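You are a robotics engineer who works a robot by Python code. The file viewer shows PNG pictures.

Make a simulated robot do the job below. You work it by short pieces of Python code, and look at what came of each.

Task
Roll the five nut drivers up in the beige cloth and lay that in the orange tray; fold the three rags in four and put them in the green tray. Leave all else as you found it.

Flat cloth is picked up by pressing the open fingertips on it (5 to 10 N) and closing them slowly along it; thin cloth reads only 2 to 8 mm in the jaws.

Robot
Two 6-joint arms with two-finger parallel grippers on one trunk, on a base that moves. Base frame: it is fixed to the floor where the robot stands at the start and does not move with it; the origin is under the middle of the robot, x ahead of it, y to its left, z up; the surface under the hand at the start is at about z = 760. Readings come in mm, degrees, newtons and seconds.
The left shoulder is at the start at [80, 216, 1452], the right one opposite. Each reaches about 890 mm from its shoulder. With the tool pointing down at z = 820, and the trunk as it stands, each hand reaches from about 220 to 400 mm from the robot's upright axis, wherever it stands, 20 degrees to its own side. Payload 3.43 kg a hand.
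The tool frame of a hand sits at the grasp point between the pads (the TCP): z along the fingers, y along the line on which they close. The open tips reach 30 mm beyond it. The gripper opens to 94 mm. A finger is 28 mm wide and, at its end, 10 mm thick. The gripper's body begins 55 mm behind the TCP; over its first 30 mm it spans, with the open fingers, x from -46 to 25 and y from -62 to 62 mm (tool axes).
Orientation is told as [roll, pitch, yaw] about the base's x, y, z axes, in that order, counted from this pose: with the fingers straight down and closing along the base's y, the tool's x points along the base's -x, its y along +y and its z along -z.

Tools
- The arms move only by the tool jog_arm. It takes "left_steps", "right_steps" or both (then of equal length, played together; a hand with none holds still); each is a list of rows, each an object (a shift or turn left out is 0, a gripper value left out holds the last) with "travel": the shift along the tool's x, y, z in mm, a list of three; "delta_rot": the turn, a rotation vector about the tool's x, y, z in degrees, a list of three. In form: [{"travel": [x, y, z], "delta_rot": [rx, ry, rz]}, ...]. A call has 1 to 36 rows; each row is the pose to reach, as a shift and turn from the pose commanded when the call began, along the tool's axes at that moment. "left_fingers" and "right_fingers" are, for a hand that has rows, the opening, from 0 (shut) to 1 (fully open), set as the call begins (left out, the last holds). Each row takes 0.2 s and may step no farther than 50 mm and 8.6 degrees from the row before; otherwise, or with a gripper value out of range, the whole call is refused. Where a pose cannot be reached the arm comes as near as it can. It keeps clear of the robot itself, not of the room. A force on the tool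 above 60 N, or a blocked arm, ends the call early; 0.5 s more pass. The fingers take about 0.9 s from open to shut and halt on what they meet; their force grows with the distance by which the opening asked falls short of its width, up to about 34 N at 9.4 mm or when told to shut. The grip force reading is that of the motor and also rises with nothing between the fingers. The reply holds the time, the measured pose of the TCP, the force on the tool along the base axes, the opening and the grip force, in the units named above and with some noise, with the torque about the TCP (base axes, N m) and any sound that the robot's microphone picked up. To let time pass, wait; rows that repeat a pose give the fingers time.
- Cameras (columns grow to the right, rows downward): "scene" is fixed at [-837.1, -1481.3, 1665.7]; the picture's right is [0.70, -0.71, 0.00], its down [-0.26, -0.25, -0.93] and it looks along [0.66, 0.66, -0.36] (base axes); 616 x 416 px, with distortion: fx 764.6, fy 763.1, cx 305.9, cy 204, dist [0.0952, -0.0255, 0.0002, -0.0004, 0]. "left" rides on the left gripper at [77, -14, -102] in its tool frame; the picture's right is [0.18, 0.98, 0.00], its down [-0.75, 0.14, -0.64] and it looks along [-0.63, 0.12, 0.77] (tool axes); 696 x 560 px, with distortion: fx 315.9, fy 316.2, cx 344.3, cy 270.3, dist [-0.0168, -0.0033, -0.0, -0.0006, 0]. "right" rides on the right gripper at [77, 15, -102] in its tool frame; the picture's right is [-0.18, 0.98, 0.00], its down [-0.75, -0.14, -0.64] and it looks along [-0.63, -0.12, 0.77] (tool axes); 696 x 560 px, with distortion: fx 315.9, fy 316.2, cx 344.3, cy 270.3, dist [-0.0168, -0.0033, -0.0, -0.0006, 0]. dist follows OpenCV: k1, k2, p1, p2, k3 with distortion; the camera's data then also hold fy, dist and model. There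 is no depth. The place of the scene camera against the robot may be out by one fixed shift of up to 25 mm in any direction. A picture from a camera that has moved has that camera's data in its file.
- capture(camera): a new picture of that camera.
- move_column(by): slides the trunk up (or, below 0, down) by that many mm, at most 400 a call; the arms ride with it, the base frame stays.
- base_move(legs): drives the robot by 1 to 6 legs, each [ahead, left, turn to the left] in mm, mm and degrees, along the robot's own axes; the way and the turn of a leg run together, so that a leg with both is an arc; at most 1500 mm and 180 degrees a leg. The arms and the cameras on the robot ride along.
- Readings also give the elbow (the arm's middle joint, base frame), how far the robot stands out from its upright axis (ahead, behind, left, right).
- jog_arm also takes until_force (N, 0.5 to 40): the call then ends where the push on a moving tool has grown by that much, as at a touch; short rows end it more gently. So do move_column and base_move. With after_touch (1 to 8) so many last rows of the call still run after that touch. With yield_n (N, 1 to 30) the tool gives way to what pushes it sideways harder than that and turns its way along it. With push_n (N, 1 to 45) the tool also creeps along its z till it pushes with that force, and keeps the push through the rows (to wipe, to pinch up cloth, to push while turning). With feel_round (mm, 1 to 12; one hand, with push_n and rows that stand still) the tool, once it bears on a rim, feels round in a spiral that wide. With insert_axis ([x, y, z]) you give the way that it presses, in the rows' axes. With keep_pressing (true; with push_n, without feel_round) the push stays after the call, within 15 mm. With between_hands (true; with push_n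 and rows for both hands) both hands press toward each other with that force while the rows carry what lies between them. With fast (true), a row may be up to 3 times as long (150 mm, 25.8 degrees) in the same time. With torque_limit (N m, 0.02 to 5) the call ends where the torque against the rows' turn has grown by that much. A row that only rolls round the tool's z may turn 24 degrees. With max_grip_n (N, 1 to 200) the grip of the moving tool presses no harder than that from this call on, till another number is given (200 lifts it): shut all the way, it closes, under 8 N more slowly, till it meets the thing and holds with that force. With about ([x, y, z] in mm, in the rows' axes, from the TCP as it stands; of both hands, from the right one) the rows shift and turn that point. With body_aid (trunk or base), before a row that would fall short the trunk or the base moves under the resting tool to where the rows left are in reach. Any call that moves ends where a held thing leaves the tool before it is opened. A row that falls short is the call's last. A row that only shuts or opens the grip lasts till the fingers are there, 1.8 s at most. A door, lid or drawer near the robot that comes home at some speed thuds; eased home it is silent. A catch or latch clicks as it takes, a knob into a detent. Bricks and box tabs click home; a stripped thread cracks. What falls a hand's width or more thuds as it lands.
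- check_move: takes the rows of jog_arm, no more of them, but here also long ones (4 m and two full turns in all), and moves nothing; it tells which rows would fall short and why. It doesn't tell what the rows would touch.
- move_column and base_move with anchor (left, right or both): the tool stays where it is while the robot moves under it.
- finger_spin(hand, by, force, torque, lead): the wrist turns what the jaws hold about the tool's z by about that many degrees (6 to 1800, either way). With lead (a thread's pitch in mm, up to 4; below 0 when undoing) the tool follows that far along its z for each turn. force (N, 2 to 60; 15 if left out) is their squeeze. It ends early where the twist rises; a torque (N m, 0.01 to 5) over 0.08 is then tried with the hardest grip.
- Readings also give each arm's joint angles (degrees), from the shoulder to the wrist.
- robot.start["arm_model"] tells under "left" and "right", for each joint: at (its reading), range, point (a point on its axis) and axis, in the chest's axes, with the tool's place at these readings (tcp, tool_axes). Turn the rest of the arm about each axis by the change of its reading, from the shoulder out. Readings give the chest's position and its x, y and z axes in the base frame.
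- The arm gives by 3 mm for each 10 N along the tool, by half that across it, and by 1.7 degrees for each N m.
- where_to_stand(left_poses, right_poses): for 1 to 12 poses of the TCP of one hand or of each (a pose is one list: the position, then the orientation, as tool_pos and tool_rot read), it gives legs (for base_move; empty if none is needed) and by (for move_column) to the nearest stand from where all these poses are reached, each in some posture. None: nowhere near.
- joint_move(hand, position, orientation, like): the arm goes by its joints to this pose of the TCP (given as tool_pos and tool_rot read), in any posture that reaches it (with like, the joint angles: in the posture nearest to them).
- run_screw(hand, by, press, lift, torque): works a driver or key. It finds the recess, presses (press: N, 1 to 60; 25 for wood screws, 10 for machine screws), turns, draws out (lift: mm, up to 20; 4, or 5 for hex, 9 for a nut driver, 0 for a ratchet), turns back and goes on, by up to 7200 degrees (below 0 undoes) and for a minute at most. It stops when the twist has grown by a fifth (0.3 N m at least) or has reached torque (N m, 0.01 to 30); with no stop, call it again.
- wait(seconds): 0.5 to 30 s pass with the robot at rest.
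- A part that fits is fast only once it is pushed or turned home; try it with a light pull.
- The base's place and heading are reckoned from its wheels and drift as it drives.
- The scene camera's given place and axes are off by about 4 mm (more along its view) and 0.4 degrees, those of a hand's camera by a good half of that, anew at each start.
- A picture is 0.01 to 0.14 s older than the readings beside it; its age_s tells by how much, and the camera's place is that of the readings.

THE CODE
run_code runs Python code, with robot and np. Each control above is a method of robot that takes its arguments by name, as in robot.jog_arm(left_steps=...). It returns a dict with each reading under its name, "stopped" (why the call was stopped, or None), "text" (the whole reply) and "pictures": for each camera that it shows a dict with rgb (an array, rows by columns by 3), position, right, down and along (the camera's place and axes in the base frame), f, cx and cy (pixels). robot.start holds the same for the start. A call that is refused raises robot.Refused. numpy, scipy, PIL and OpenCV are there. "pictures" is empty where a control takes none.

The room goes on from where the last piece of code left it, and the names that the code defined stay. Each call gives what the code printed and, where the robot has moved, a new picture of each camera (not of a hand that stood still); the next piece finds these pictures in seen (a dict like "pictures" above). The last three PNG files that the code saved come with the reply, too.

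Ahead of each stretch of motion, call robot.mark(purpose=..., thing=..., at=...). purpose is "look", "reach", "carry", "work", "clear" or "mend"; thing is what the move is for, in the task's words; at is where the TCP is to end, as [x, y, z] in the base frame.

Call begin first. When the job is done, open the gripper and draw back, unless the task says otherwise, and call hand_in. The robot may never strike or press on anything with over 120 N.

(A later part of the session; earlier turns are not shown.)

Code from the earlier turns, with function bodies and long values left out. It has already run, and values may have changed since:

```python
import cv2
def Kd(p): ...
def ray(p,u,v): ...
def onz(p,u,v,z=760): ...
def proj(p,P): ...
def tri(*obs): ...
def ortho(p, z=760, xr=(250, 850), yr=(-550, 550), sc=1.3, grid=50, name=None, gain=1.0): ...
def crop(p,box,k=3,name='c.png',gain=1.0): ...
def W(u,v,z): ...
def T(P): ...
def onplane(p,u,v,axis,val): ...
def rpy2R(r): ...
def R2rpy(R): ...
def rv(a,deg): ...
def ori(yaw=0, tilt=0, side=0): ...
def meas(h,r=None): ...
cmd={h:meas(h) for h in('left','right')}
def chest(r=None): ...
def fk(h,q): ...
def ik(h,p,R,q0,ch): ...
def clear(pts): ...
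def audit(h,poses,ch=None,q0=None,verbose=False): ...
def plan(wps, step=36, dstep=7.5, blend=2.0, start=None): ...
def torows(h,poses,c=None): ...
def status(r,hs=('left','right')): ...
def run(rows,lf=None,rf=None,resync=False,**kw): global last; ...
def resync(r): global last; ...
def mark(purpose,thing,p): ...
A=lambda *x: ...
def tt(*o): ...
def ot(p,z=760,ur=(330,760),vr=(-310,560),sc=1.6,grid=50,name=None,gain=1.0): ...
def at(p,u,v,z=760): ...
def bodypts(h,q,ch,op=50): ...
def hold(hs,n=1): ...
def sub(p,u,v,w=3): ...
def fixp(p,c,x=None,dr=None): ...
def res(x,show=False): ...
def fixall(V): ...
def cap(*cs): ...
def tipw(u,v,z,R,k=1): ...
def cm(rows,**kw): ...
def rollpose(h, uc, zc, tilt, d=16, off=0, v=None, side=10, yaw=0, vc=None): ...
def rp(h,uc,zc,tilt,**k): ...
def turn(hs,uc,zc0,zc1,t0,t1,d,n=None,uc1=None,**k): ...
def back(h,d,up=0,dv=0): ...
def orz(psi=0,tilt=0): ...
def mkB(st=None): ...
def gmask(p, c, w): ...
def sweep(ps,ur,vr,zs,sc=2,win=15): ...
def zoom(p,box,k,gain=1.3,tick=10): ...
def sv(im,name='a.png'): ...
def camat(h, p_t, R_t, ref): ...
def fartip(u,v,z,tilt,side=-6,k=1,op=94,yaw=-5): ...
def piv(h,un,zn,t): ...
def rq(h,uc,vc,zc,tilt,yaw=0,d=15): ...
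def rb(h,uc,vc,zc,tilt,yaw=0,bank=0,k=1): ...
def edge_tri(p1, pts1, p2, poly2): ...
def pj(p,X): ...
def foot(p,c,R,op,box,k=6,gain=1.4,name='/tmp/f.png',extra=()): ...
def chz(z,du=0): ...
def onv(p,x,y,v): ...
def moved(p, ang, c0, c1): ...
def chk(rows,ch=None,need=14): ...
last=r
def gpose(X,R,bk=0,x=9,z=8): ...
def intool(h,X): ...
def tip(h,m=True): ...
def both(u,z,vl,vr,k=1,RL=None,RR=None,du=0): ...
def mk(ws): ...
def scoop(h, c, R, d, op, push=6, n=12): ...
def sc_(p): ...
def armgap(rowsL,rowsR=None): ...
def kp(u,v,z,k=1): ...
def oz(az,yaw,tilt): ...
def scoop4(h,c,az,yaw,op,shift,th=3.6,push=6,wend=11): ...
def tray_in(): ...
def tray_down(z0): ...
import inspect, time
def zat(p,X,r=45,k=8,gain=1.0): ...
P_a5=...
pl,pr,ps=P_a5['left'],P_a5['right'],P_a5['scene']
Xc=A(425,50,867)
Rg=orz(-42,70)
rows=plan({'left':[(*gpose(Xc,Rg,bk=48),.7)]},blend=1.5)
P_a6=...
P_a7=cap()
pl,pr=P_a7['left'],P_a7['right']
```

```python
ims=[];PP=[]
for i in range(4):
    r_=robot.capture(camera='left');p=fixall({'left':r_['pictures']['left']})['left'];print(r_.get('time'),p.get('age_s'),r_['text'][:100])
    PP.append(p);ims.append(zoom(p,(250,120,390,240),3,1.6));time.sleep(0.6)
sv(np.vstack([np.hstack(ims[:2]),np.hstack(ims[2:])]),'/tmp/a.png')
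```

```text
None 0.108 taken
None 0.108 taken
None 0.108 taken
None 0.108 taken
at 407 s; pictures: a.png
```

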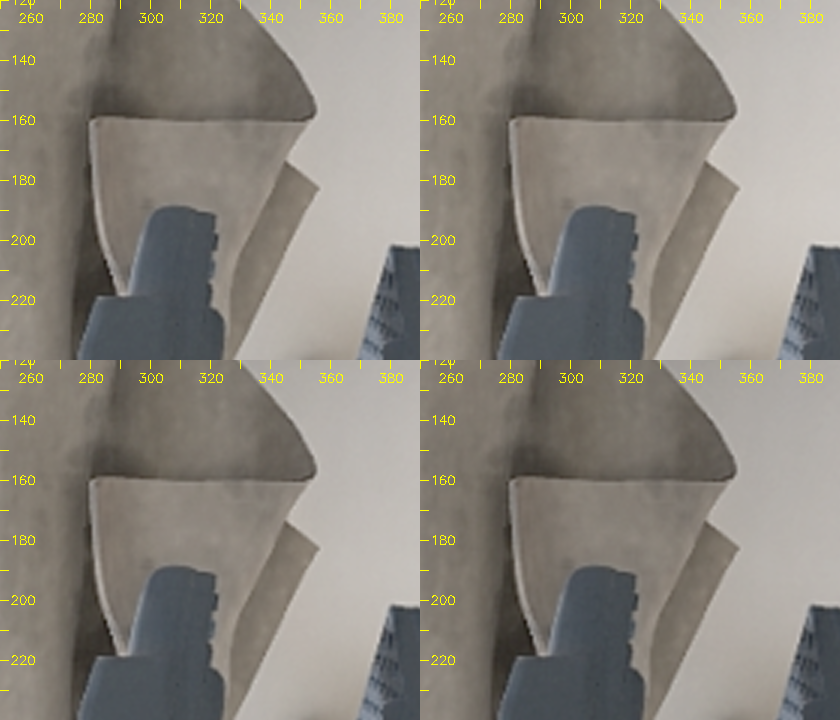

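```python
pl,pr,ps=P_a7['left'],P_a7['right'],P_a7['scene']
Xc,e=tt((pl,280,159.5),(pr,627,130));print(Xc,e,intool('left',Xc))
def topplot(rays,pts,name='/tmp/t.png',ur=(340,520),vr=(-90,110),k=4):
    im=np.full(((ur[1]-ur[0])*k,(vr[1]-vr[0])*k,3),255,np.uint8)
    f=lambda X:(int((vr[1]-X[1])*k),int((ur[1]-X[0])*k))
    for u in range(ur[0],ur[1],20): cv2.line(im,f((u,vr[0])),f((u,vr[1])),(225,225,225));cv2.putText(im,str(u),f((u,vr[1])),0,.4,(0,0,0))
    for v in range(-200,300,20): cv2.line(im,f((ur[0],v)),f((ur[1],v)),(225,225,225));cv2.putText(im,str(v),f((ur[0]+1,v)),0,.4,(0,0,0))
    for p,x,y,c in rays:
        o=T(p['position']);d=at(p,x,y,o[2]-100)-o
        if d@T(p['along'])<0:d=-d
        d/=np.linalg.norm(d);cv2.line(im,f(o),f(o+d*3000),c,1)
    for X in pts: cv2.circle(im,f(X),4,(255,0,0),-1)
    sv(im,name)
print(pj(ps,Xc),pj(ps,A(400,-20,862)))
sv(zoom(ps,(240,180,320,290),7,1.0),'/tmp/c.png')
topplot([(pl,x,y,(0,0,255)) for x,y in[(187,145),(279,159),(300,159),(320,159),(355,158)]]+[(ps,x,y,(0,160,0)) for x,y in[(261,236),(294,226)]],[Xc,tip('left'),tip('right')])
```

```text
[403.4  19.2 861.4] [0.2, 0.2] [ 12.6 -37.   62.6]
[[264.2 232.1]] [[270.  237.3]]
at 407 s; pictures: c.png, t.png
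```

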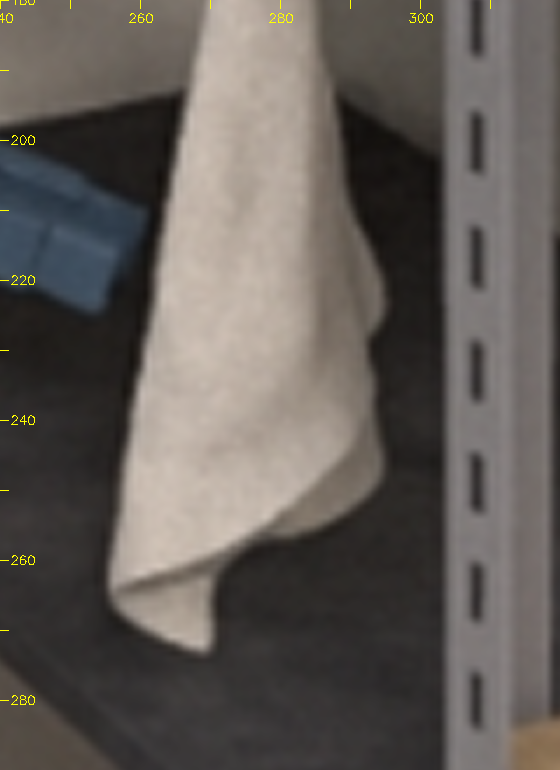

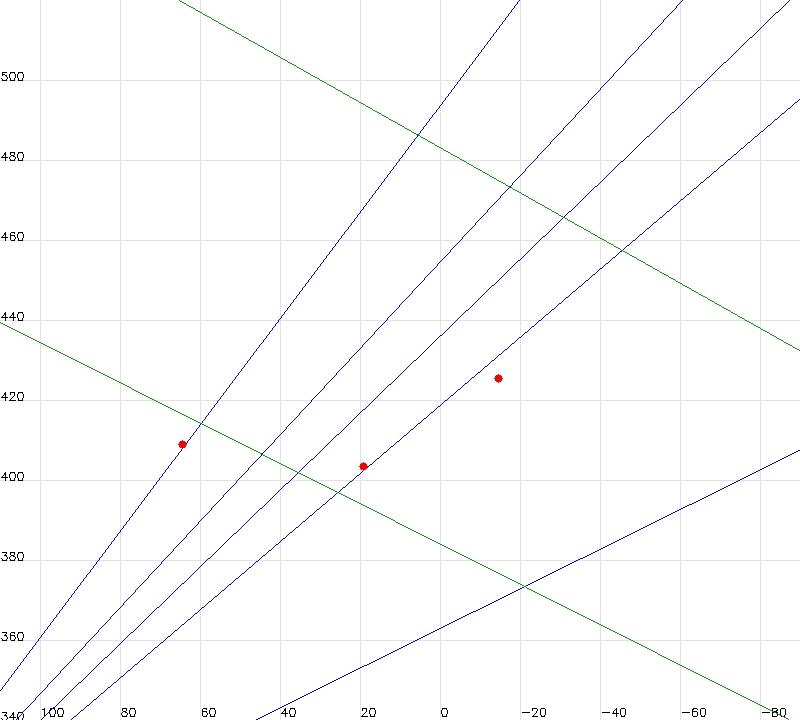

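```python
Rg=orz(-32,72);Xg=Xc+3*Rg[:,1]
rows=plan({'left':[(*gpose(Xg,Rg,bk=42,x=8),.45),(*gpose(Xg,Rg,bk=0,x=8,z=7),.3)]},blend=1.2)
if chk(rows) and cm(rows):
    mark('reach','white rag, second corner',gpose(Xg,Rg)[0])
    run(rows)
    P_a8=cap()
    pl,pr=P_a8['left'],P_a8['right']
    foot(pl,tip('left'),meas('left')[1],26,(270,120,430,330),k=4,gain=1.6,name='/tmp/a.png',extra=[Xc])
    foot(pr,tip('left'),meas('left')[1],26,(520,60,696,220),k=4,gain=1.0,name='/tmp/b.png',extra=[Xc])
```

```text
left rows 8 ikerr 0.0 limit margin(deg,joint,row) ((49.0), 3, 0) maxdq 55 {} qend [-38.2  -8.7   0.   86.7 -45.2  -8.6  46.9]
every row is in reach
t 409.6 stopped: None
  left tcp [401.4  24.4 870.8] dcmd [-0.1  0.4 -0.4] dang 0.5 F [-0.3  2.3  2.3] w 25.8 gf 0.0
  | left joints allow a turn about the tool's z of: [220.0, -130.0] / stops so far: 1, the hardest at 110 N
at 410 s; pictures: scene, left, a.png, b.png
```

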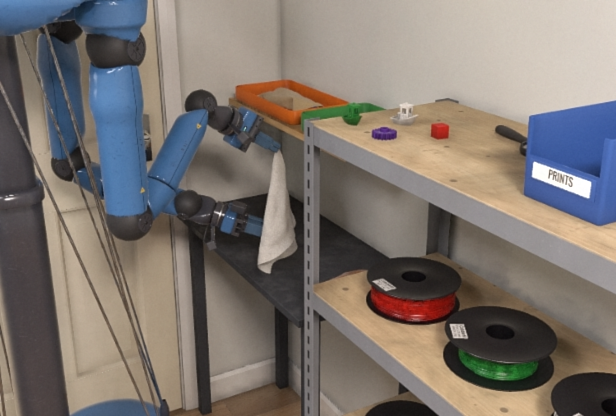

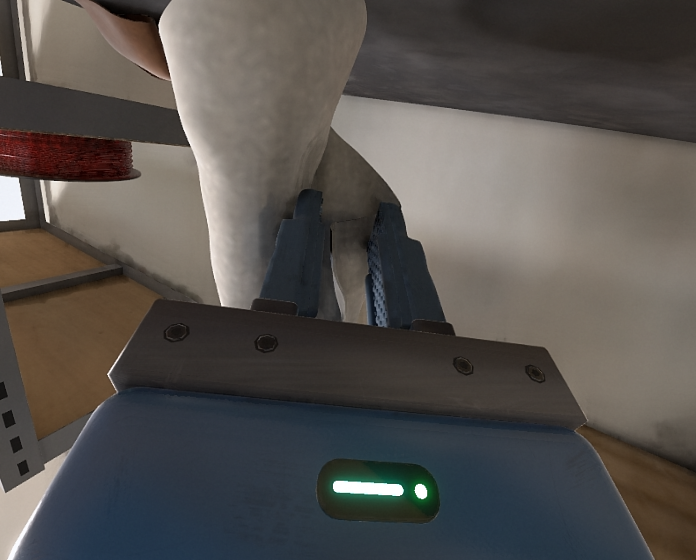

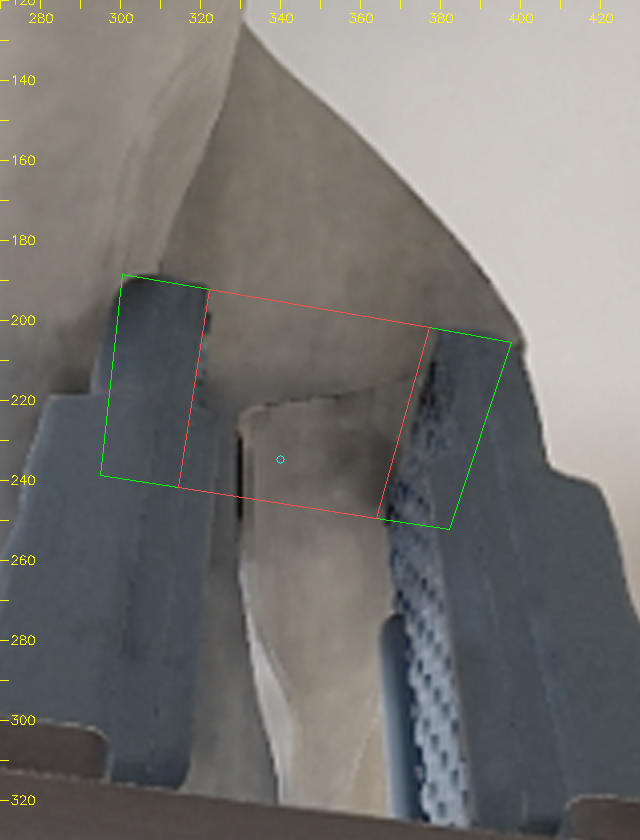

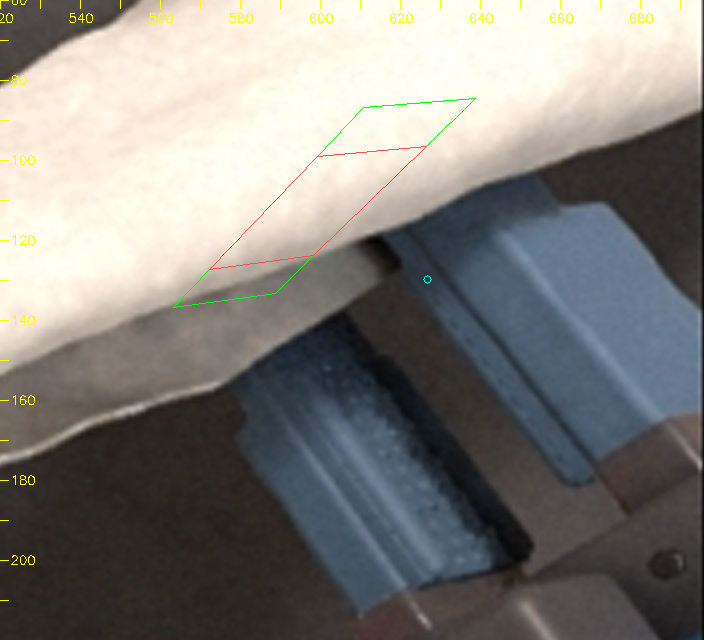

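```python
P_a9=cap('left','right');pl,pr=P_a9['left'],P_a9['right']
sv(np.hstack([zoom(pl,(290,170,400,300),5,1.8),zoom(pr,(560,80,690,210),5,1.2)]),'/tmp/a.png')
X,e=tt((pl,330,223),(pr,620,126));print(X,e,intool('left',X),last['left_joint angles'])
```

```text
[407.6  14.4 860. ] [7.5, 5.6] [ 7.  -5.1 13.5] [-37.8, -8.8, 0.0, 86.9, -39.8, -8.2, 41.4]
at 410 s; pictures: a.png
```

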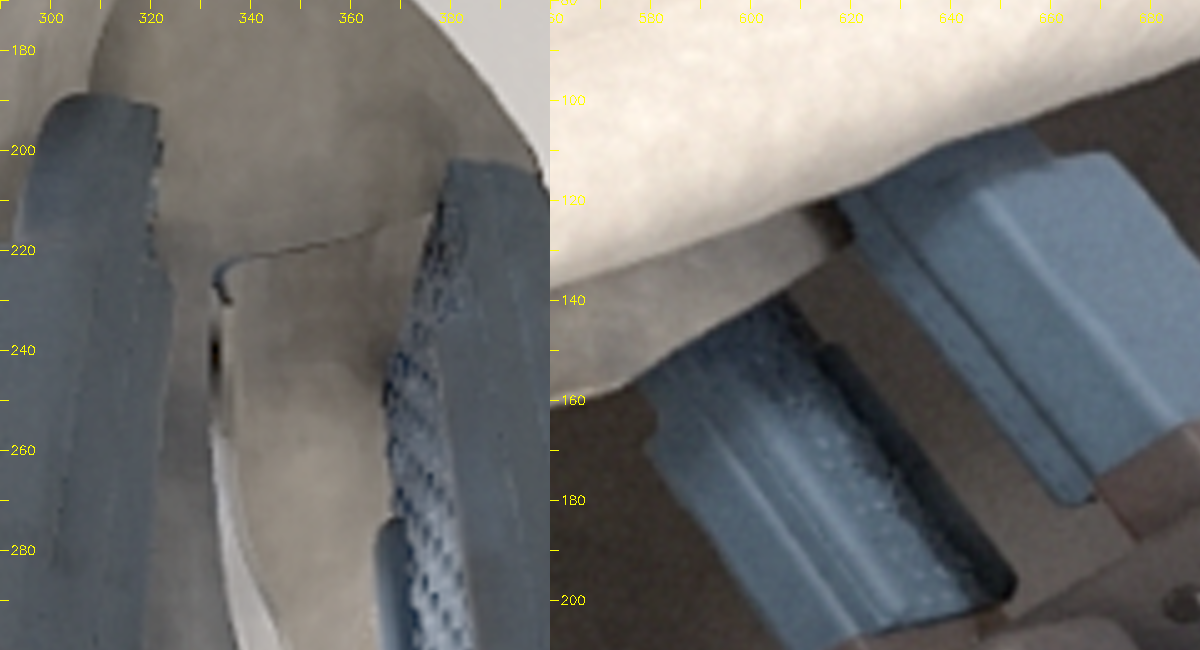

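```python
p,R_=cmd['left'][:2]
run({'left':[(p+2*R_[:,2]-1*R_[:,1],R_),(p+3*R_[:,2]-2*R_[:,1],R_),(p+3*R_[:,2]-2*R_[:,1],R_)]},lf=0,max_grip_n=30)
wL=[tipw(408,45,878,oz(-30,-12,62),.6),tipw(392,125,915,oz(-18,-45,60)),tipw(386,178,965,oz(-7,-72,60)),tipw(385,200,1020,oz(0,-90,60))]
wR=[tipw(420,-17,1085,oz(5,90,57)),tipw(405,-20,1060,oz(15,90,58)),tipw(392,-23,1038,oz(24,90,59)),tipw(385,-25,1020,oz(30,90,60))]
rows=plan({'left':wL,'right':wR},blend=2,step=28)
print(chk(rows),cm(rows),armgap(rows['left'],rows['right']))
print([round(np.linalg.norm(a[0]+30*a[1][:,2]-b[0]-30*b[1][:,2])) for a,b in zip(rows['left'],rows['right'])])
```

```text
t 411.1 stopped: None
  left tcp [402.5  21.1 869.7] dcmd [-0.3  0.3 -0.5] dang 0.6 F [-0.2  2.1  2.7] w 2.0 gf 34.2
  | left joints allow a turn about the tool's z of: [220.0, -130.0] / stops so far: 1, the hardest at 110 N
left rows 15 ikerr 0.0 limit margin(deg,joint,row) ((11.6), 3, 14) maxdq 16 {} qend [-31.5 -23.5   0.  135.4 -31.7 -60.2 -55.7]
right rows 15 ikerr 0.0 limit margin(deg,joint,row) ((5.6), 3, 4) maxdq 7 {} qend [  -0.3  -23.5    0.   135.4   30.2  -59.3 -122.6]
every row is in reach
True True 121
[236, 231, 224, 219, 212, 207, 204, 204, 204, 204, 208, 212, 217, 222, 225]
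at 411 s; pictures: scene, left
```

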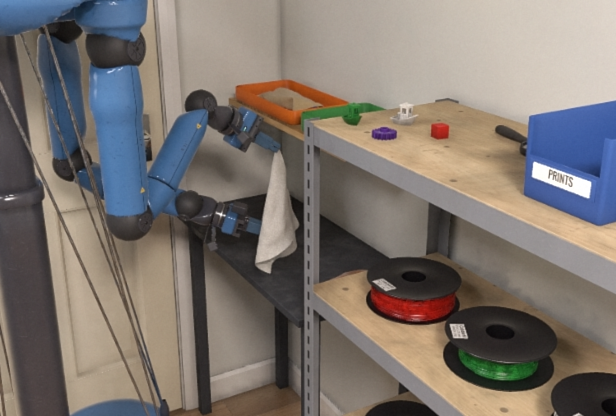

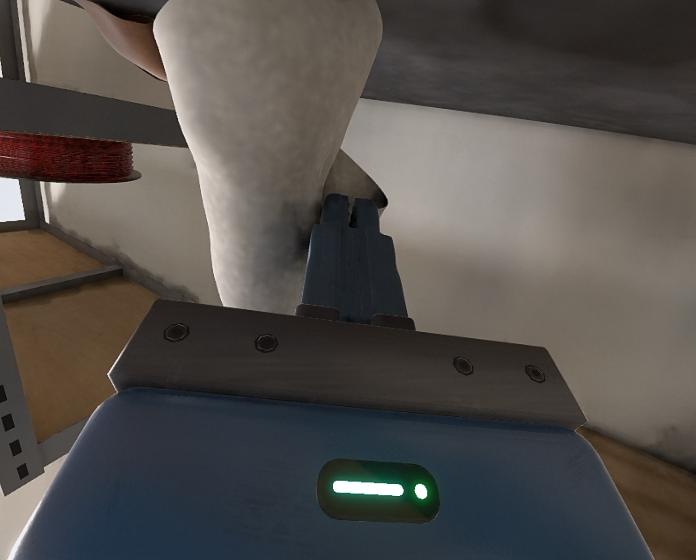

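```python
mark('work','white rag, spread by two corners',(360,200,1035))
run(rows)
P_b0=cap()
crop(P_b0['scene'],(150,100,350,320),4,'/tmp/s.png')
```

```text
t 414.8 stopped: None
  left tcp [ 360.   200.  1034.6] dcmd [ 1.  -0.  -0.4] dang 0.3 F [-0.1  1.   2.2] w 2.0 gf 34.0
  right tcp [ 362.3  -38.3 1035.6] dcmd [-0.2 -0.4  0.6] dang 0.3 F [-0.7 -1.4  2.1] w 1.4 gf 34.4
  | left joints allow a turn about the tool's z of: [110.0, -230.0] / right joints allow a turn about the tool's z of: [290.0, -50.0] / stops so far: 1, the hardest at 110 N
at 415 s; pictures: scene, right, left, s.png
```

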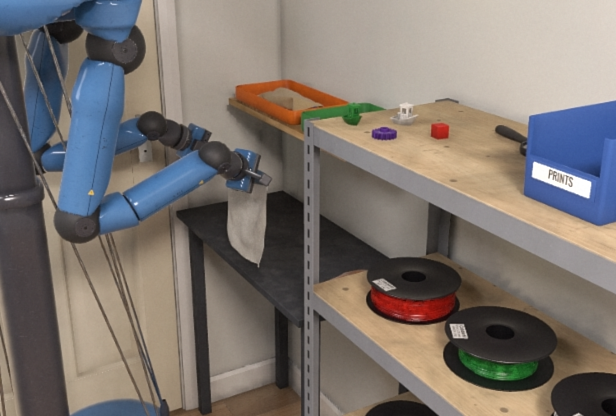

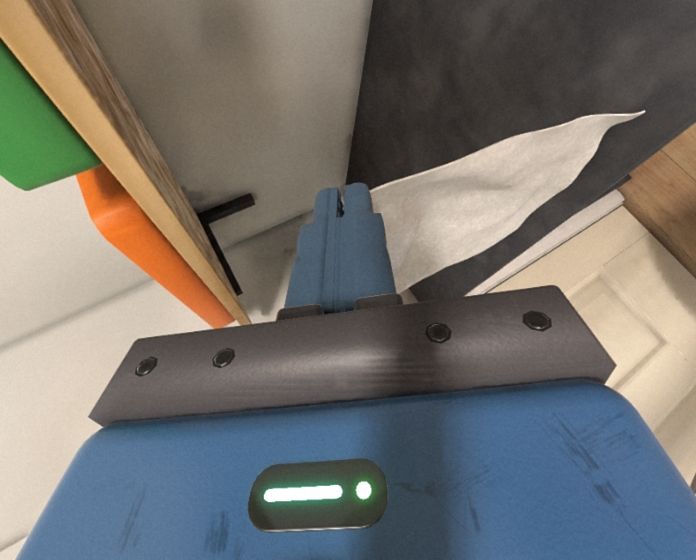

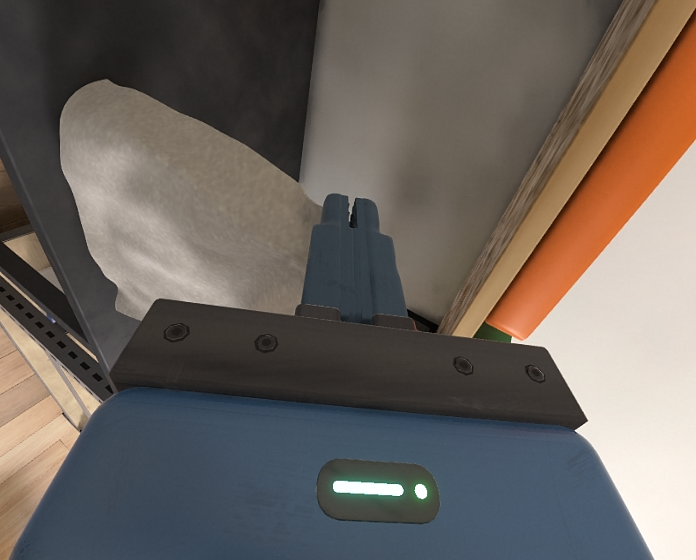

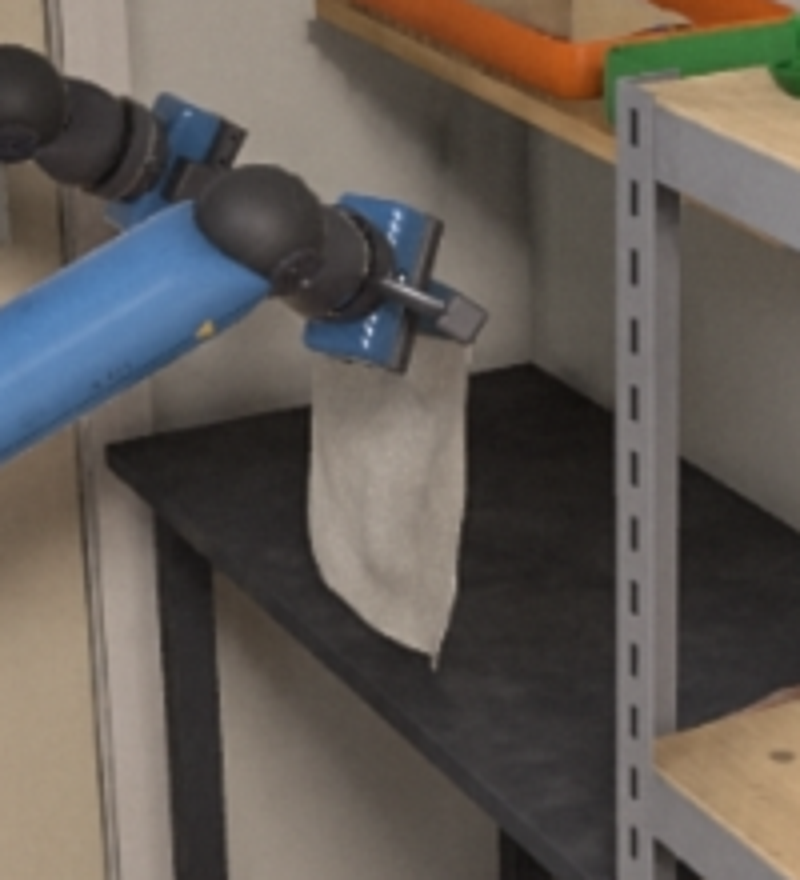

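```python
time.sleep(1.5)
P_b1=cap();pl,pr,ps=P_b1['left'],P_b1['right'],P_b1['scene']
sv(zoom(pl,(40,60,360,340),3,1.2),'/tmp/a.png');sv(zoom(pr,(350,80,680,310),3,1.0),'/tmp/b.png');sv(zoom(ps,(215,170,285,280),8,1.0),'/tmp/c.png')
```

```text
at 417 s; pictures: a.png, b.png, c.png
```

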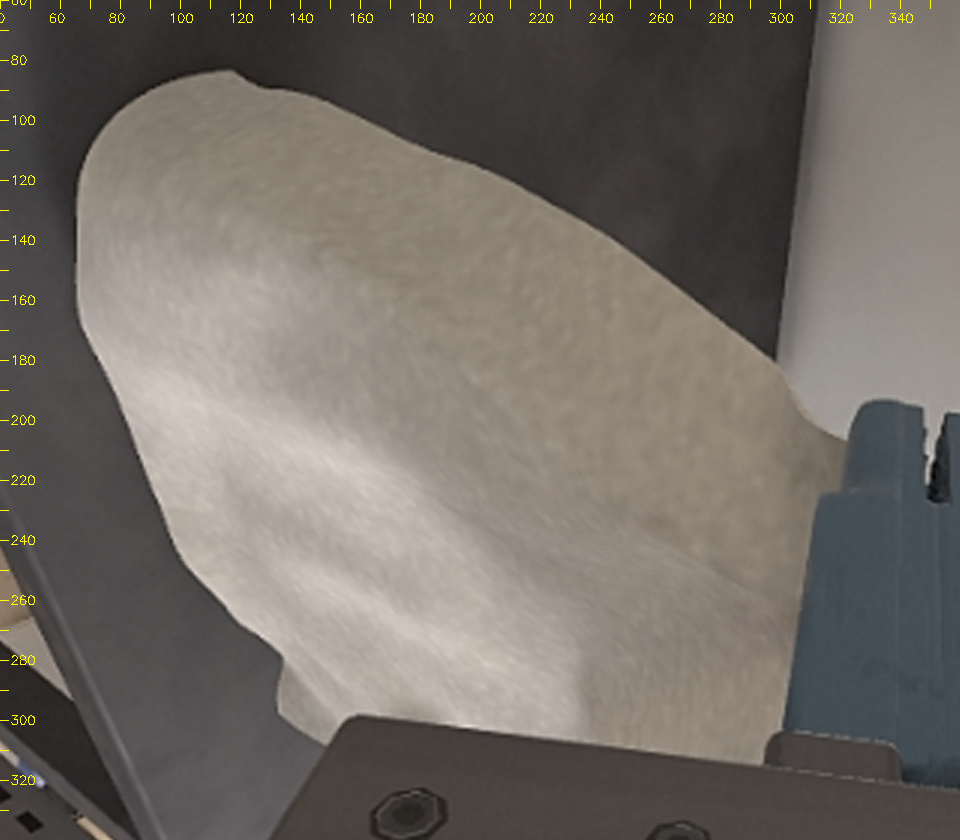

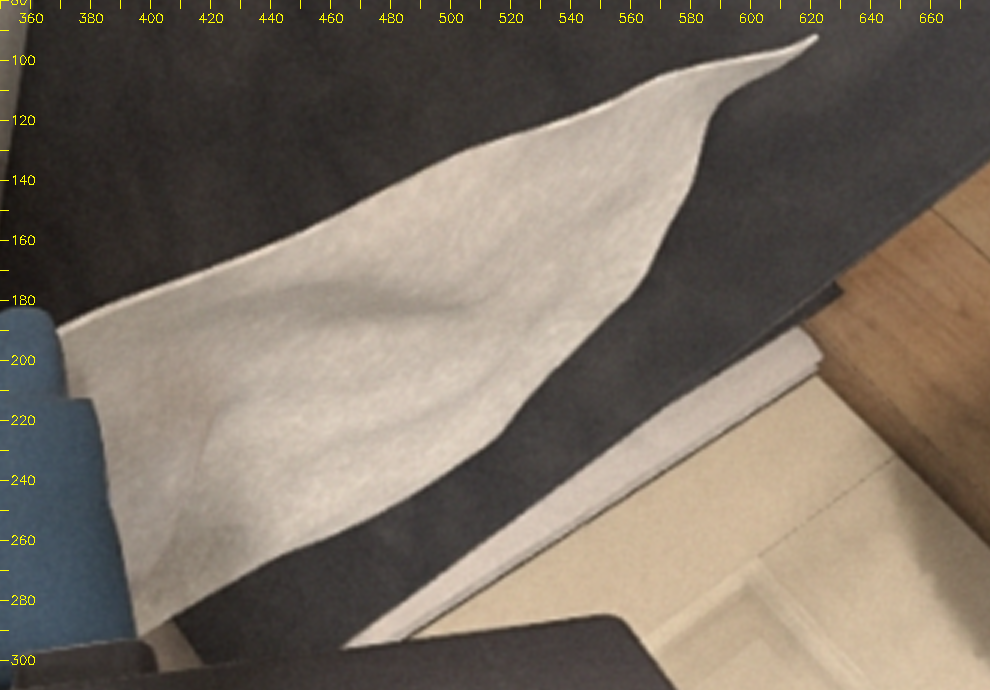

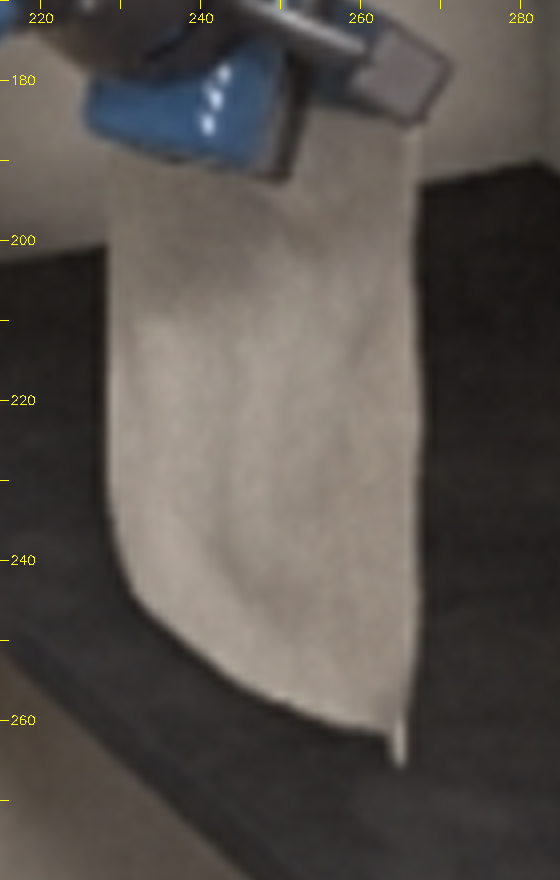

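```python
print(tt((pr,622,91.5),(ps,265,266),(pl,133,298)))
print(tt((pr,622,91.5),(pl,133,298)))
for z in (770,780,790): print(z,[at(pl,x,y,z).round() for x,y in[(117,83),(90,91),(70,110),(66,135),(66,165),(85,205),(102,248)]])
print(tip('left'),tip('right'))
for x,y in[(117,83),(140,90),(180,109),(240,138),(298,180)]: print(onv(pl,x,y,205).round())
```

```text
(array([386.3, -14.6, 780.3]), [0.0, 0.1, 0.3])
(array([386.2, -14.6, 780.2]), [0.2, 0.2])
770 [array([430., 200., 770.]), array([407., 196., 770.]), array([389., 184., 770.]), array([381., 166., 770.]), array([374., 143., 770.]), array([377., 105., 770.]), array([378.,  56., 770.])]
780 [array([424., 203., 780.]), array([402., 199., 780.]), array([385., 187., 780.]), array([377., 170., 780.]), array([370., 148., 780.]), array([373., 111., 780.]), array([374.,  63., 780.])]
790 [array([419., 205., 790.]), array([398., 201., 790.]), array([381., 190., 790.]), array([373., 174., 790.]), array([366., 152., 790.]), array([369., 117., 790.]), array([370.,  71., 790.])]
[ 385.9  200.  1019.5] [ 384.7  -25.3 1020.6]
[419. 205. 789.]
[424. 205. 810.]
[420. 205. 859.]
[416. 205. 921.]
[397. 205. 981.]
at 417 s; pictures: none, as the robot has not moved
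```

```python
RLf=oz(0,-90,60);RRf=oz(30,90,60)
VL,VR=207,-32
ws=[both(378,1004,204,-29,.5),both(392,994,VL,VR,.5),both(428,984,VL,VR,.5),both(458,962,VL,VR,.6),both(498,922,VL,VR,.7),both(545,885,VL,VR,.7),both(568,870,VL,VR,.6)]
rows=plan(mk(ws),blend=1.5)
ok=chk(rows) and cm(rows);print(armgap(rows['left'],rows['right']))
if ok:
    mark('work','white rag, laid out for the first fold',(542,VL,885))
    run(rows)
    P_b2=cap();pl,pr,ps=P_b2['left'],P_b2['right'],P_b2['scene']
    crop(ps,(180,150,380,320),4,'/tmp/s.png')
```

```text
left rows 14 ikerr 0.0 limit margin(deg,joint,row) ((12.1), 3, 0) maxdq 6 {} qend [-15.2   1.9   0.   85.3 -26.7 -30.9 -58.8]
right rows 14 ikerr 0.0 limit margin(deg,joint,row) ((12.1), 3, 0) maxdq 6 {} qend [   0.8    4.6    0.    82.2   44.3  -39.7 -143.6]
every row is in reach
167
t 420.0 stopped: None
  left tcp [542.2 206.5 884.3] dcmd [ 0.2 -0.5 -0.7] dang 0.2 F [-0.3  1.6  2.8] w 2.0 gf 33.7
  right tcp [545.1 -44.2 885.2] dcmd [-0.4  0.8  0.2] dang 0.2 F [-0.7 -1.4  1.3] w 1.4 gf 33.2
  | left joints allow a turn about the tool's z of: [110.0, -230.0] / right joints allow a turn about the tool's z of: [310.0, -30.0] / stops so far: 1, the hardest at 110 N
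at 420 s; pictures: scene, right, left, s.png
```

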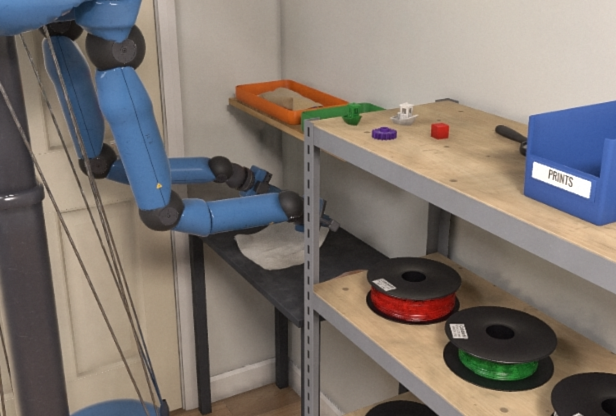

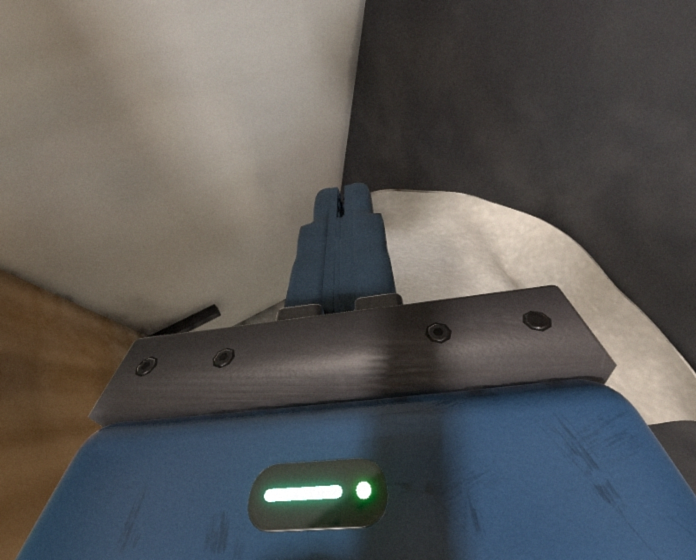

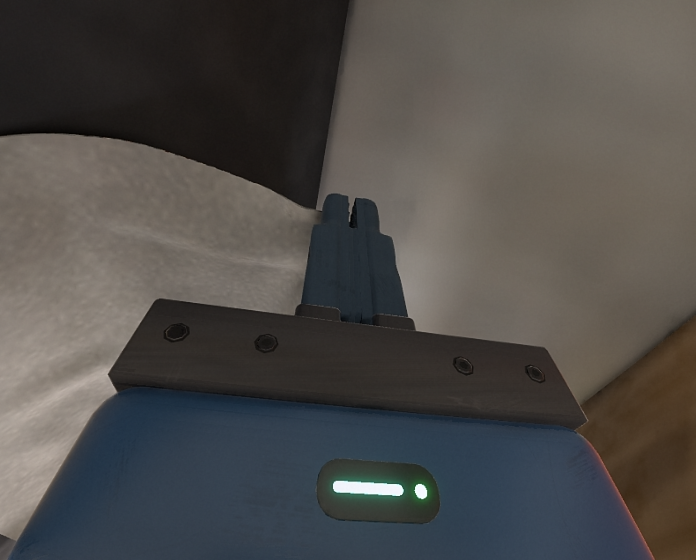

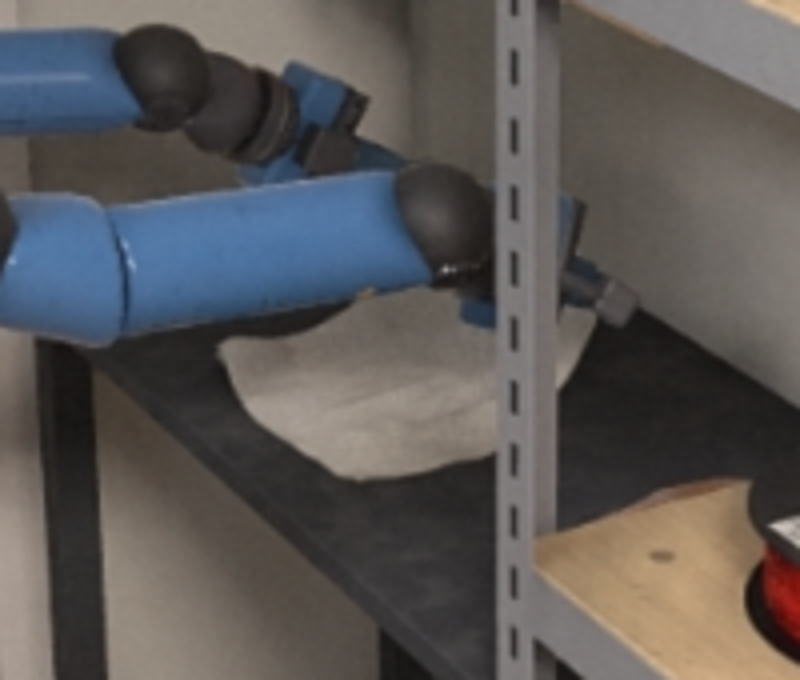

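```python
time.sleep(1)
P_b3=cap();pl,pr,ps=P_b3['left'],P_b3['right'],P_b3['scene']
sv(zoom(ps,(225,215,340,280),10,1.0),'/tmp/c.png')
ot(ps,z=761,ur=(330,620),vr=(-100,280),sc=2.4,grid=25,name='/tmp/o.png')
print([at(pl,x,y,761).round() for x,y in[(0,135),(50,133),(100,137),(170,152),(0,531),(12,538)]])
print([at(pr,x,y,761).round() for x,y in[(560,230),(600,263),(650,318),(695,372),(695,425),(650,422)]])
```

```text
[array([487., 229., 761.]), array([503., 227., 761.]), array([521., 222., 761.]), array([555., 208., 761.]), array([396.,   5., 761.]), array([395., -12., 761.])]
[array([510., -14., 761.]), array([484., -18., 761.]), array([449., -18., 761.]), array([418., -16., 761.]), array([390.,   5., 761.]), array([391.,  30., 761.])]
at 420 s; pictures: c.png, o.png
```

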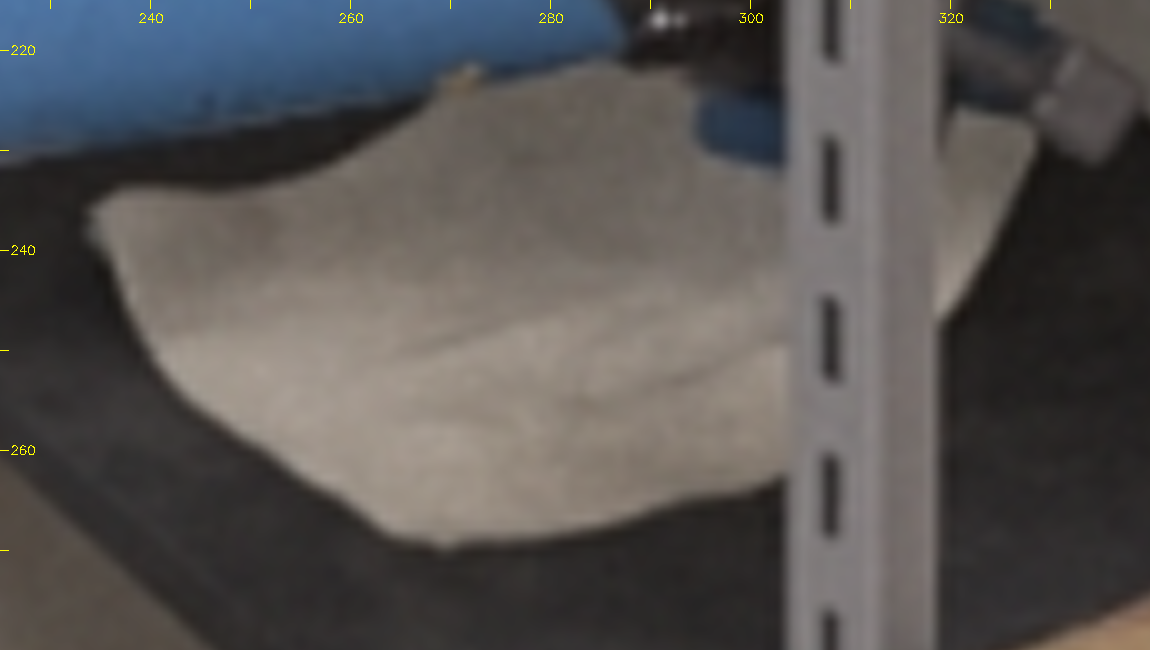

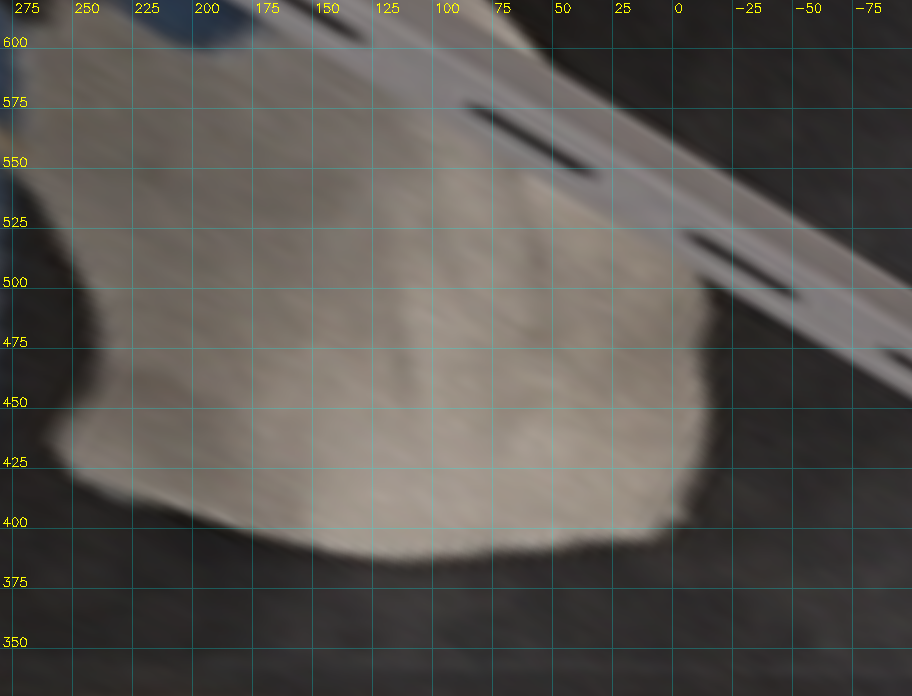

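```python
VL,VR=209,-30
ws=[both(527,868,VL-1,VR-1,.6),both(482,848,VL,VR,.6)]
rows=plan(mk(ws),blend=1.2)
if chk(rows) and cm(rows):
    mark('work','white rag, first fold',(390,VL,795))
    run(rows)
    P_b4=cap();pl,pr,ps=P_b4['left'],P_b4['right'],P_b4['scene']
    ot(pl,z=761,ur=(340,600),vr=(-60,280),sc=2.6,grid=25,name='/tmp/o1.png')
    ot(pr,z=761,ur=(340,600),vr=(-60,280),sc=2.6,grid=25,name='/tmp/o2.png')
```

```text
left rows 6 ikerr 0.0 limit margin(deg,joint,row) ((52.9), 3, 5) maxdq 3 {} qend [-19.5 -10.5   0.   94.1 -35.7 -30.  -47.9]
right rows 6 ikerr 0.0 limit margin(deg,joint,row) ((25.0), 6, 5) maxdq 3 {} qend [   0.7   -8.5    0.    92.3   46.9  -37.6 -147. ]
every row is in reach
t 421.7 stopped: None
  left tcp [456.7 209.5 862.2] dcmd [ 0.7  0.5 -0.8] dang 0.2 F [ 0.9 -0.2  4.3] w 2.0 gf 34.1
  right tcp [459.1 -43.  863.5] dcmd [-0.4 -0.1  0.5] dang 0.2 F [-1.5 -0.7  2.2] w 1.4 gf 34.4
  | left joints allow a turn about the tool's z of: [120.0, -220.0] / right joints allow a turn about the tool's z of: [320.0, -20.0] / stops so far: 1, the hardest at 110 N
at 422 s; pictures: scene, right, left, o1.png, o2.png
```

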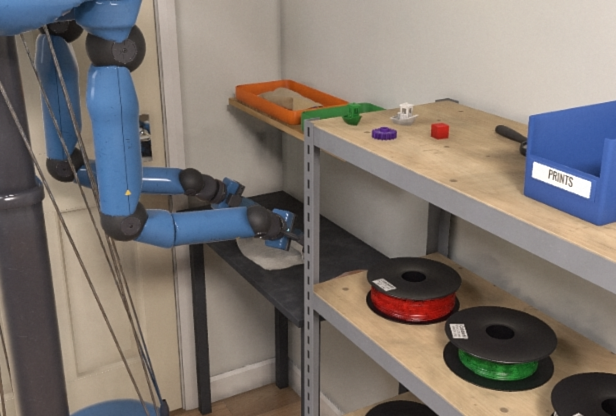

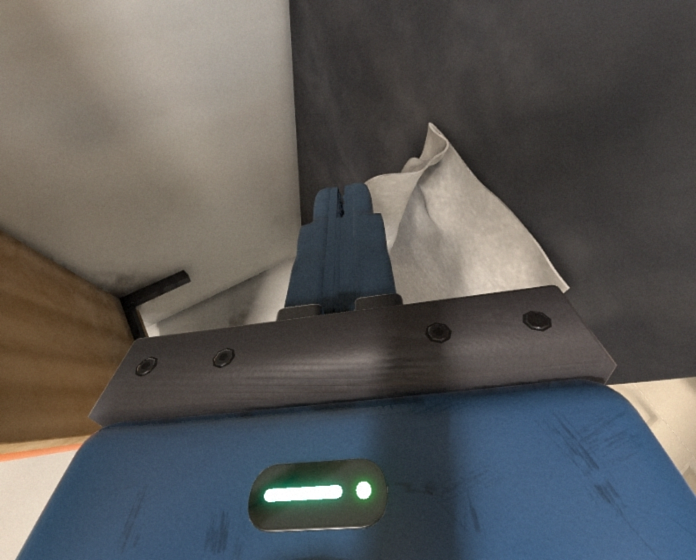

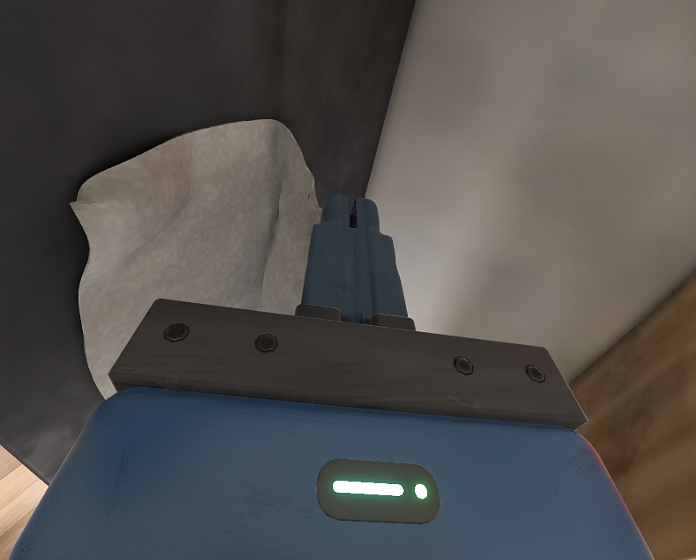

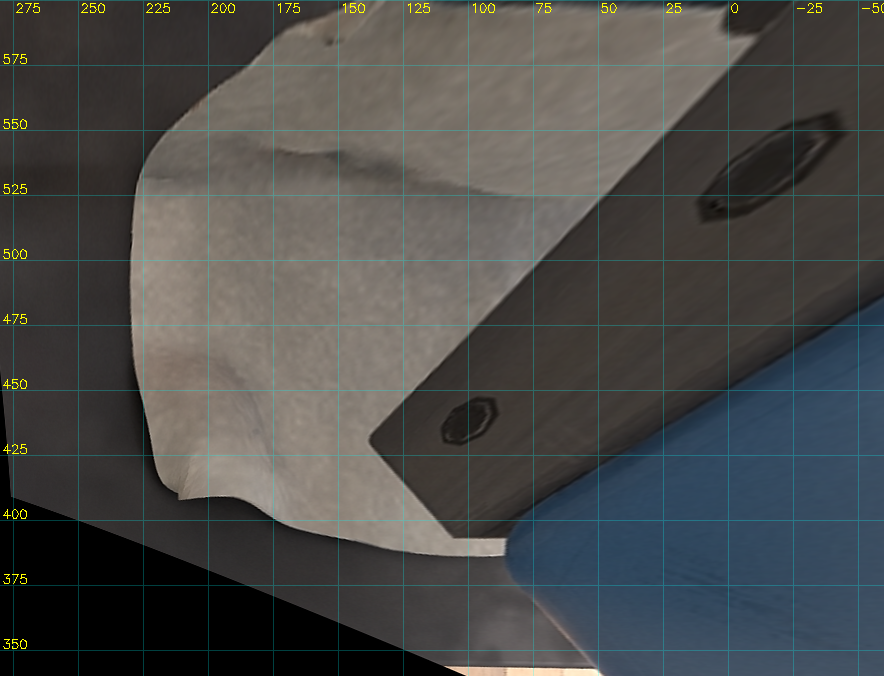

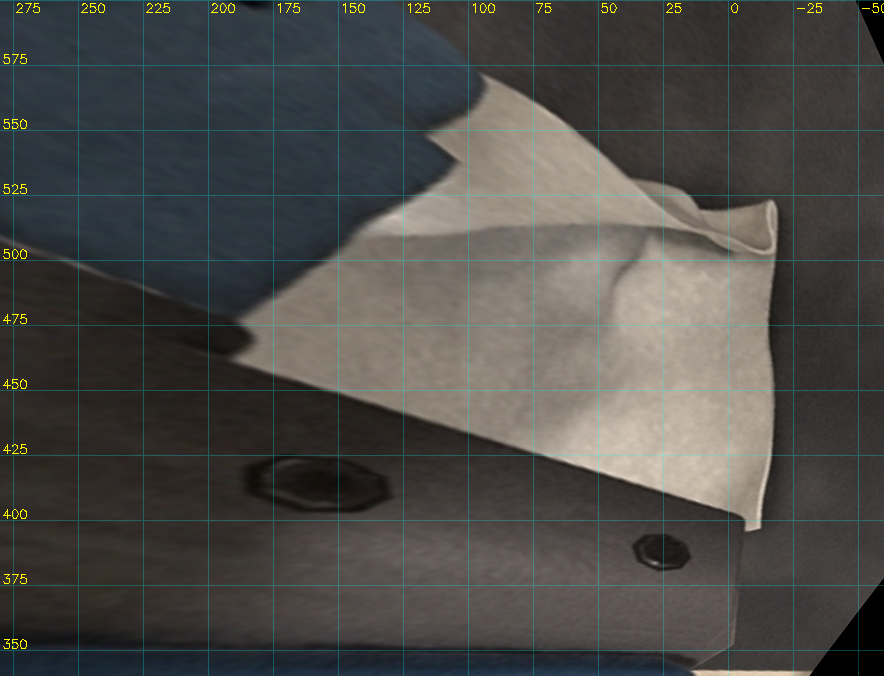

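```python
VL,VR=225,-9
ws=[both(455,830,219,-18,.6,du=1),both(430,806,VL,VR,.5,du=2),both(414,788,VL,VR,.4,du=3)]
rows=plan(mk(ws),blend=1.2)
fin=mk([both(412,z,VL,VR,du=3) for z in(784,781)]);fin={h:[w[:2] for w in fin[h]] for h in fin}
al={h:rows[h]+fin[h] for h in rows}
if chk(al,need=3) and cm(al):
    mark('work','white rag, first fold',(390,VL,795))
    r=run(rows)
    r=run(fin,until_force=6)
    P_b5=cap();pl,pr,ps=P_b5['left'],P_b5['right'],P_b5['scene']
    ot(pl,z=765,ur=(340,600),vr=(-60,280),sc=2.6,grid=25,name='/tmp/o1.png')
    ot(pr,z=765,ur=(340,600),vr=(-60,280),sc=2.6,grid=25,name='/tmp/o2.png')
```

```text
left rows 9 ikerr 0.0 limit margin(deg,joint,row) ((48.6), 1, 6) maxdq 5 {'table': 39} qend [-21.5 -17.1   0.   86.8 -59.4 -21.9 -21.2]
right rows 9 ikerr 0.0 limit margin(deg,joint,row) ((9.2), 6, 8) maxdq 3 {'table': 26} qend [  -4.4  -15.9    0.    85.9   61.7  -25.4 -162.8]
every row is in reach
t 423.7 stopped: None
  left tcp [390.5 225.1 802.2] dcmd [-0.5  0.1 -0.8] dang 0.2 F [0.4 0.8 2.6] w 2.0 gf 33.9
  right tcp [388.3 -22.3 803.1] dcmd [-0.2 -0.3  0.1] dang 0.2 F [-0.8 -2.8  2.6] w 1.4 gf 33.6
  | left joints allow a turn about the tool's z of: [140.0, -200.0] / right joints allow a turn about the tool's z of: [330.0, -10.0] / stops so far: 1, the hardest at 110 N
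t 424.5 stopped: None
  left tcp [389.  225.1 795.2] dcmd [-0.   0.1 -0.8] dang 0.3 F [0.8 0.2 3. ] w 2.0 gf 33.8
  right tcp [386.3 -22.7 796.5] dcmd [-0.2 -0.7  0.5] dang 0.2 F [-1.2 -2.3  1.9] w 1.4 gf 34.1
  | left joints allow a turn about the tool's z of: [150.0, -190.0] / right joints allow a turn about the tool's z of: [330.0, -10.0] / stops so far: 1, the hardest at 110 N
at 425 s; pictures: scene, right, left, o1.png, o2.png
```

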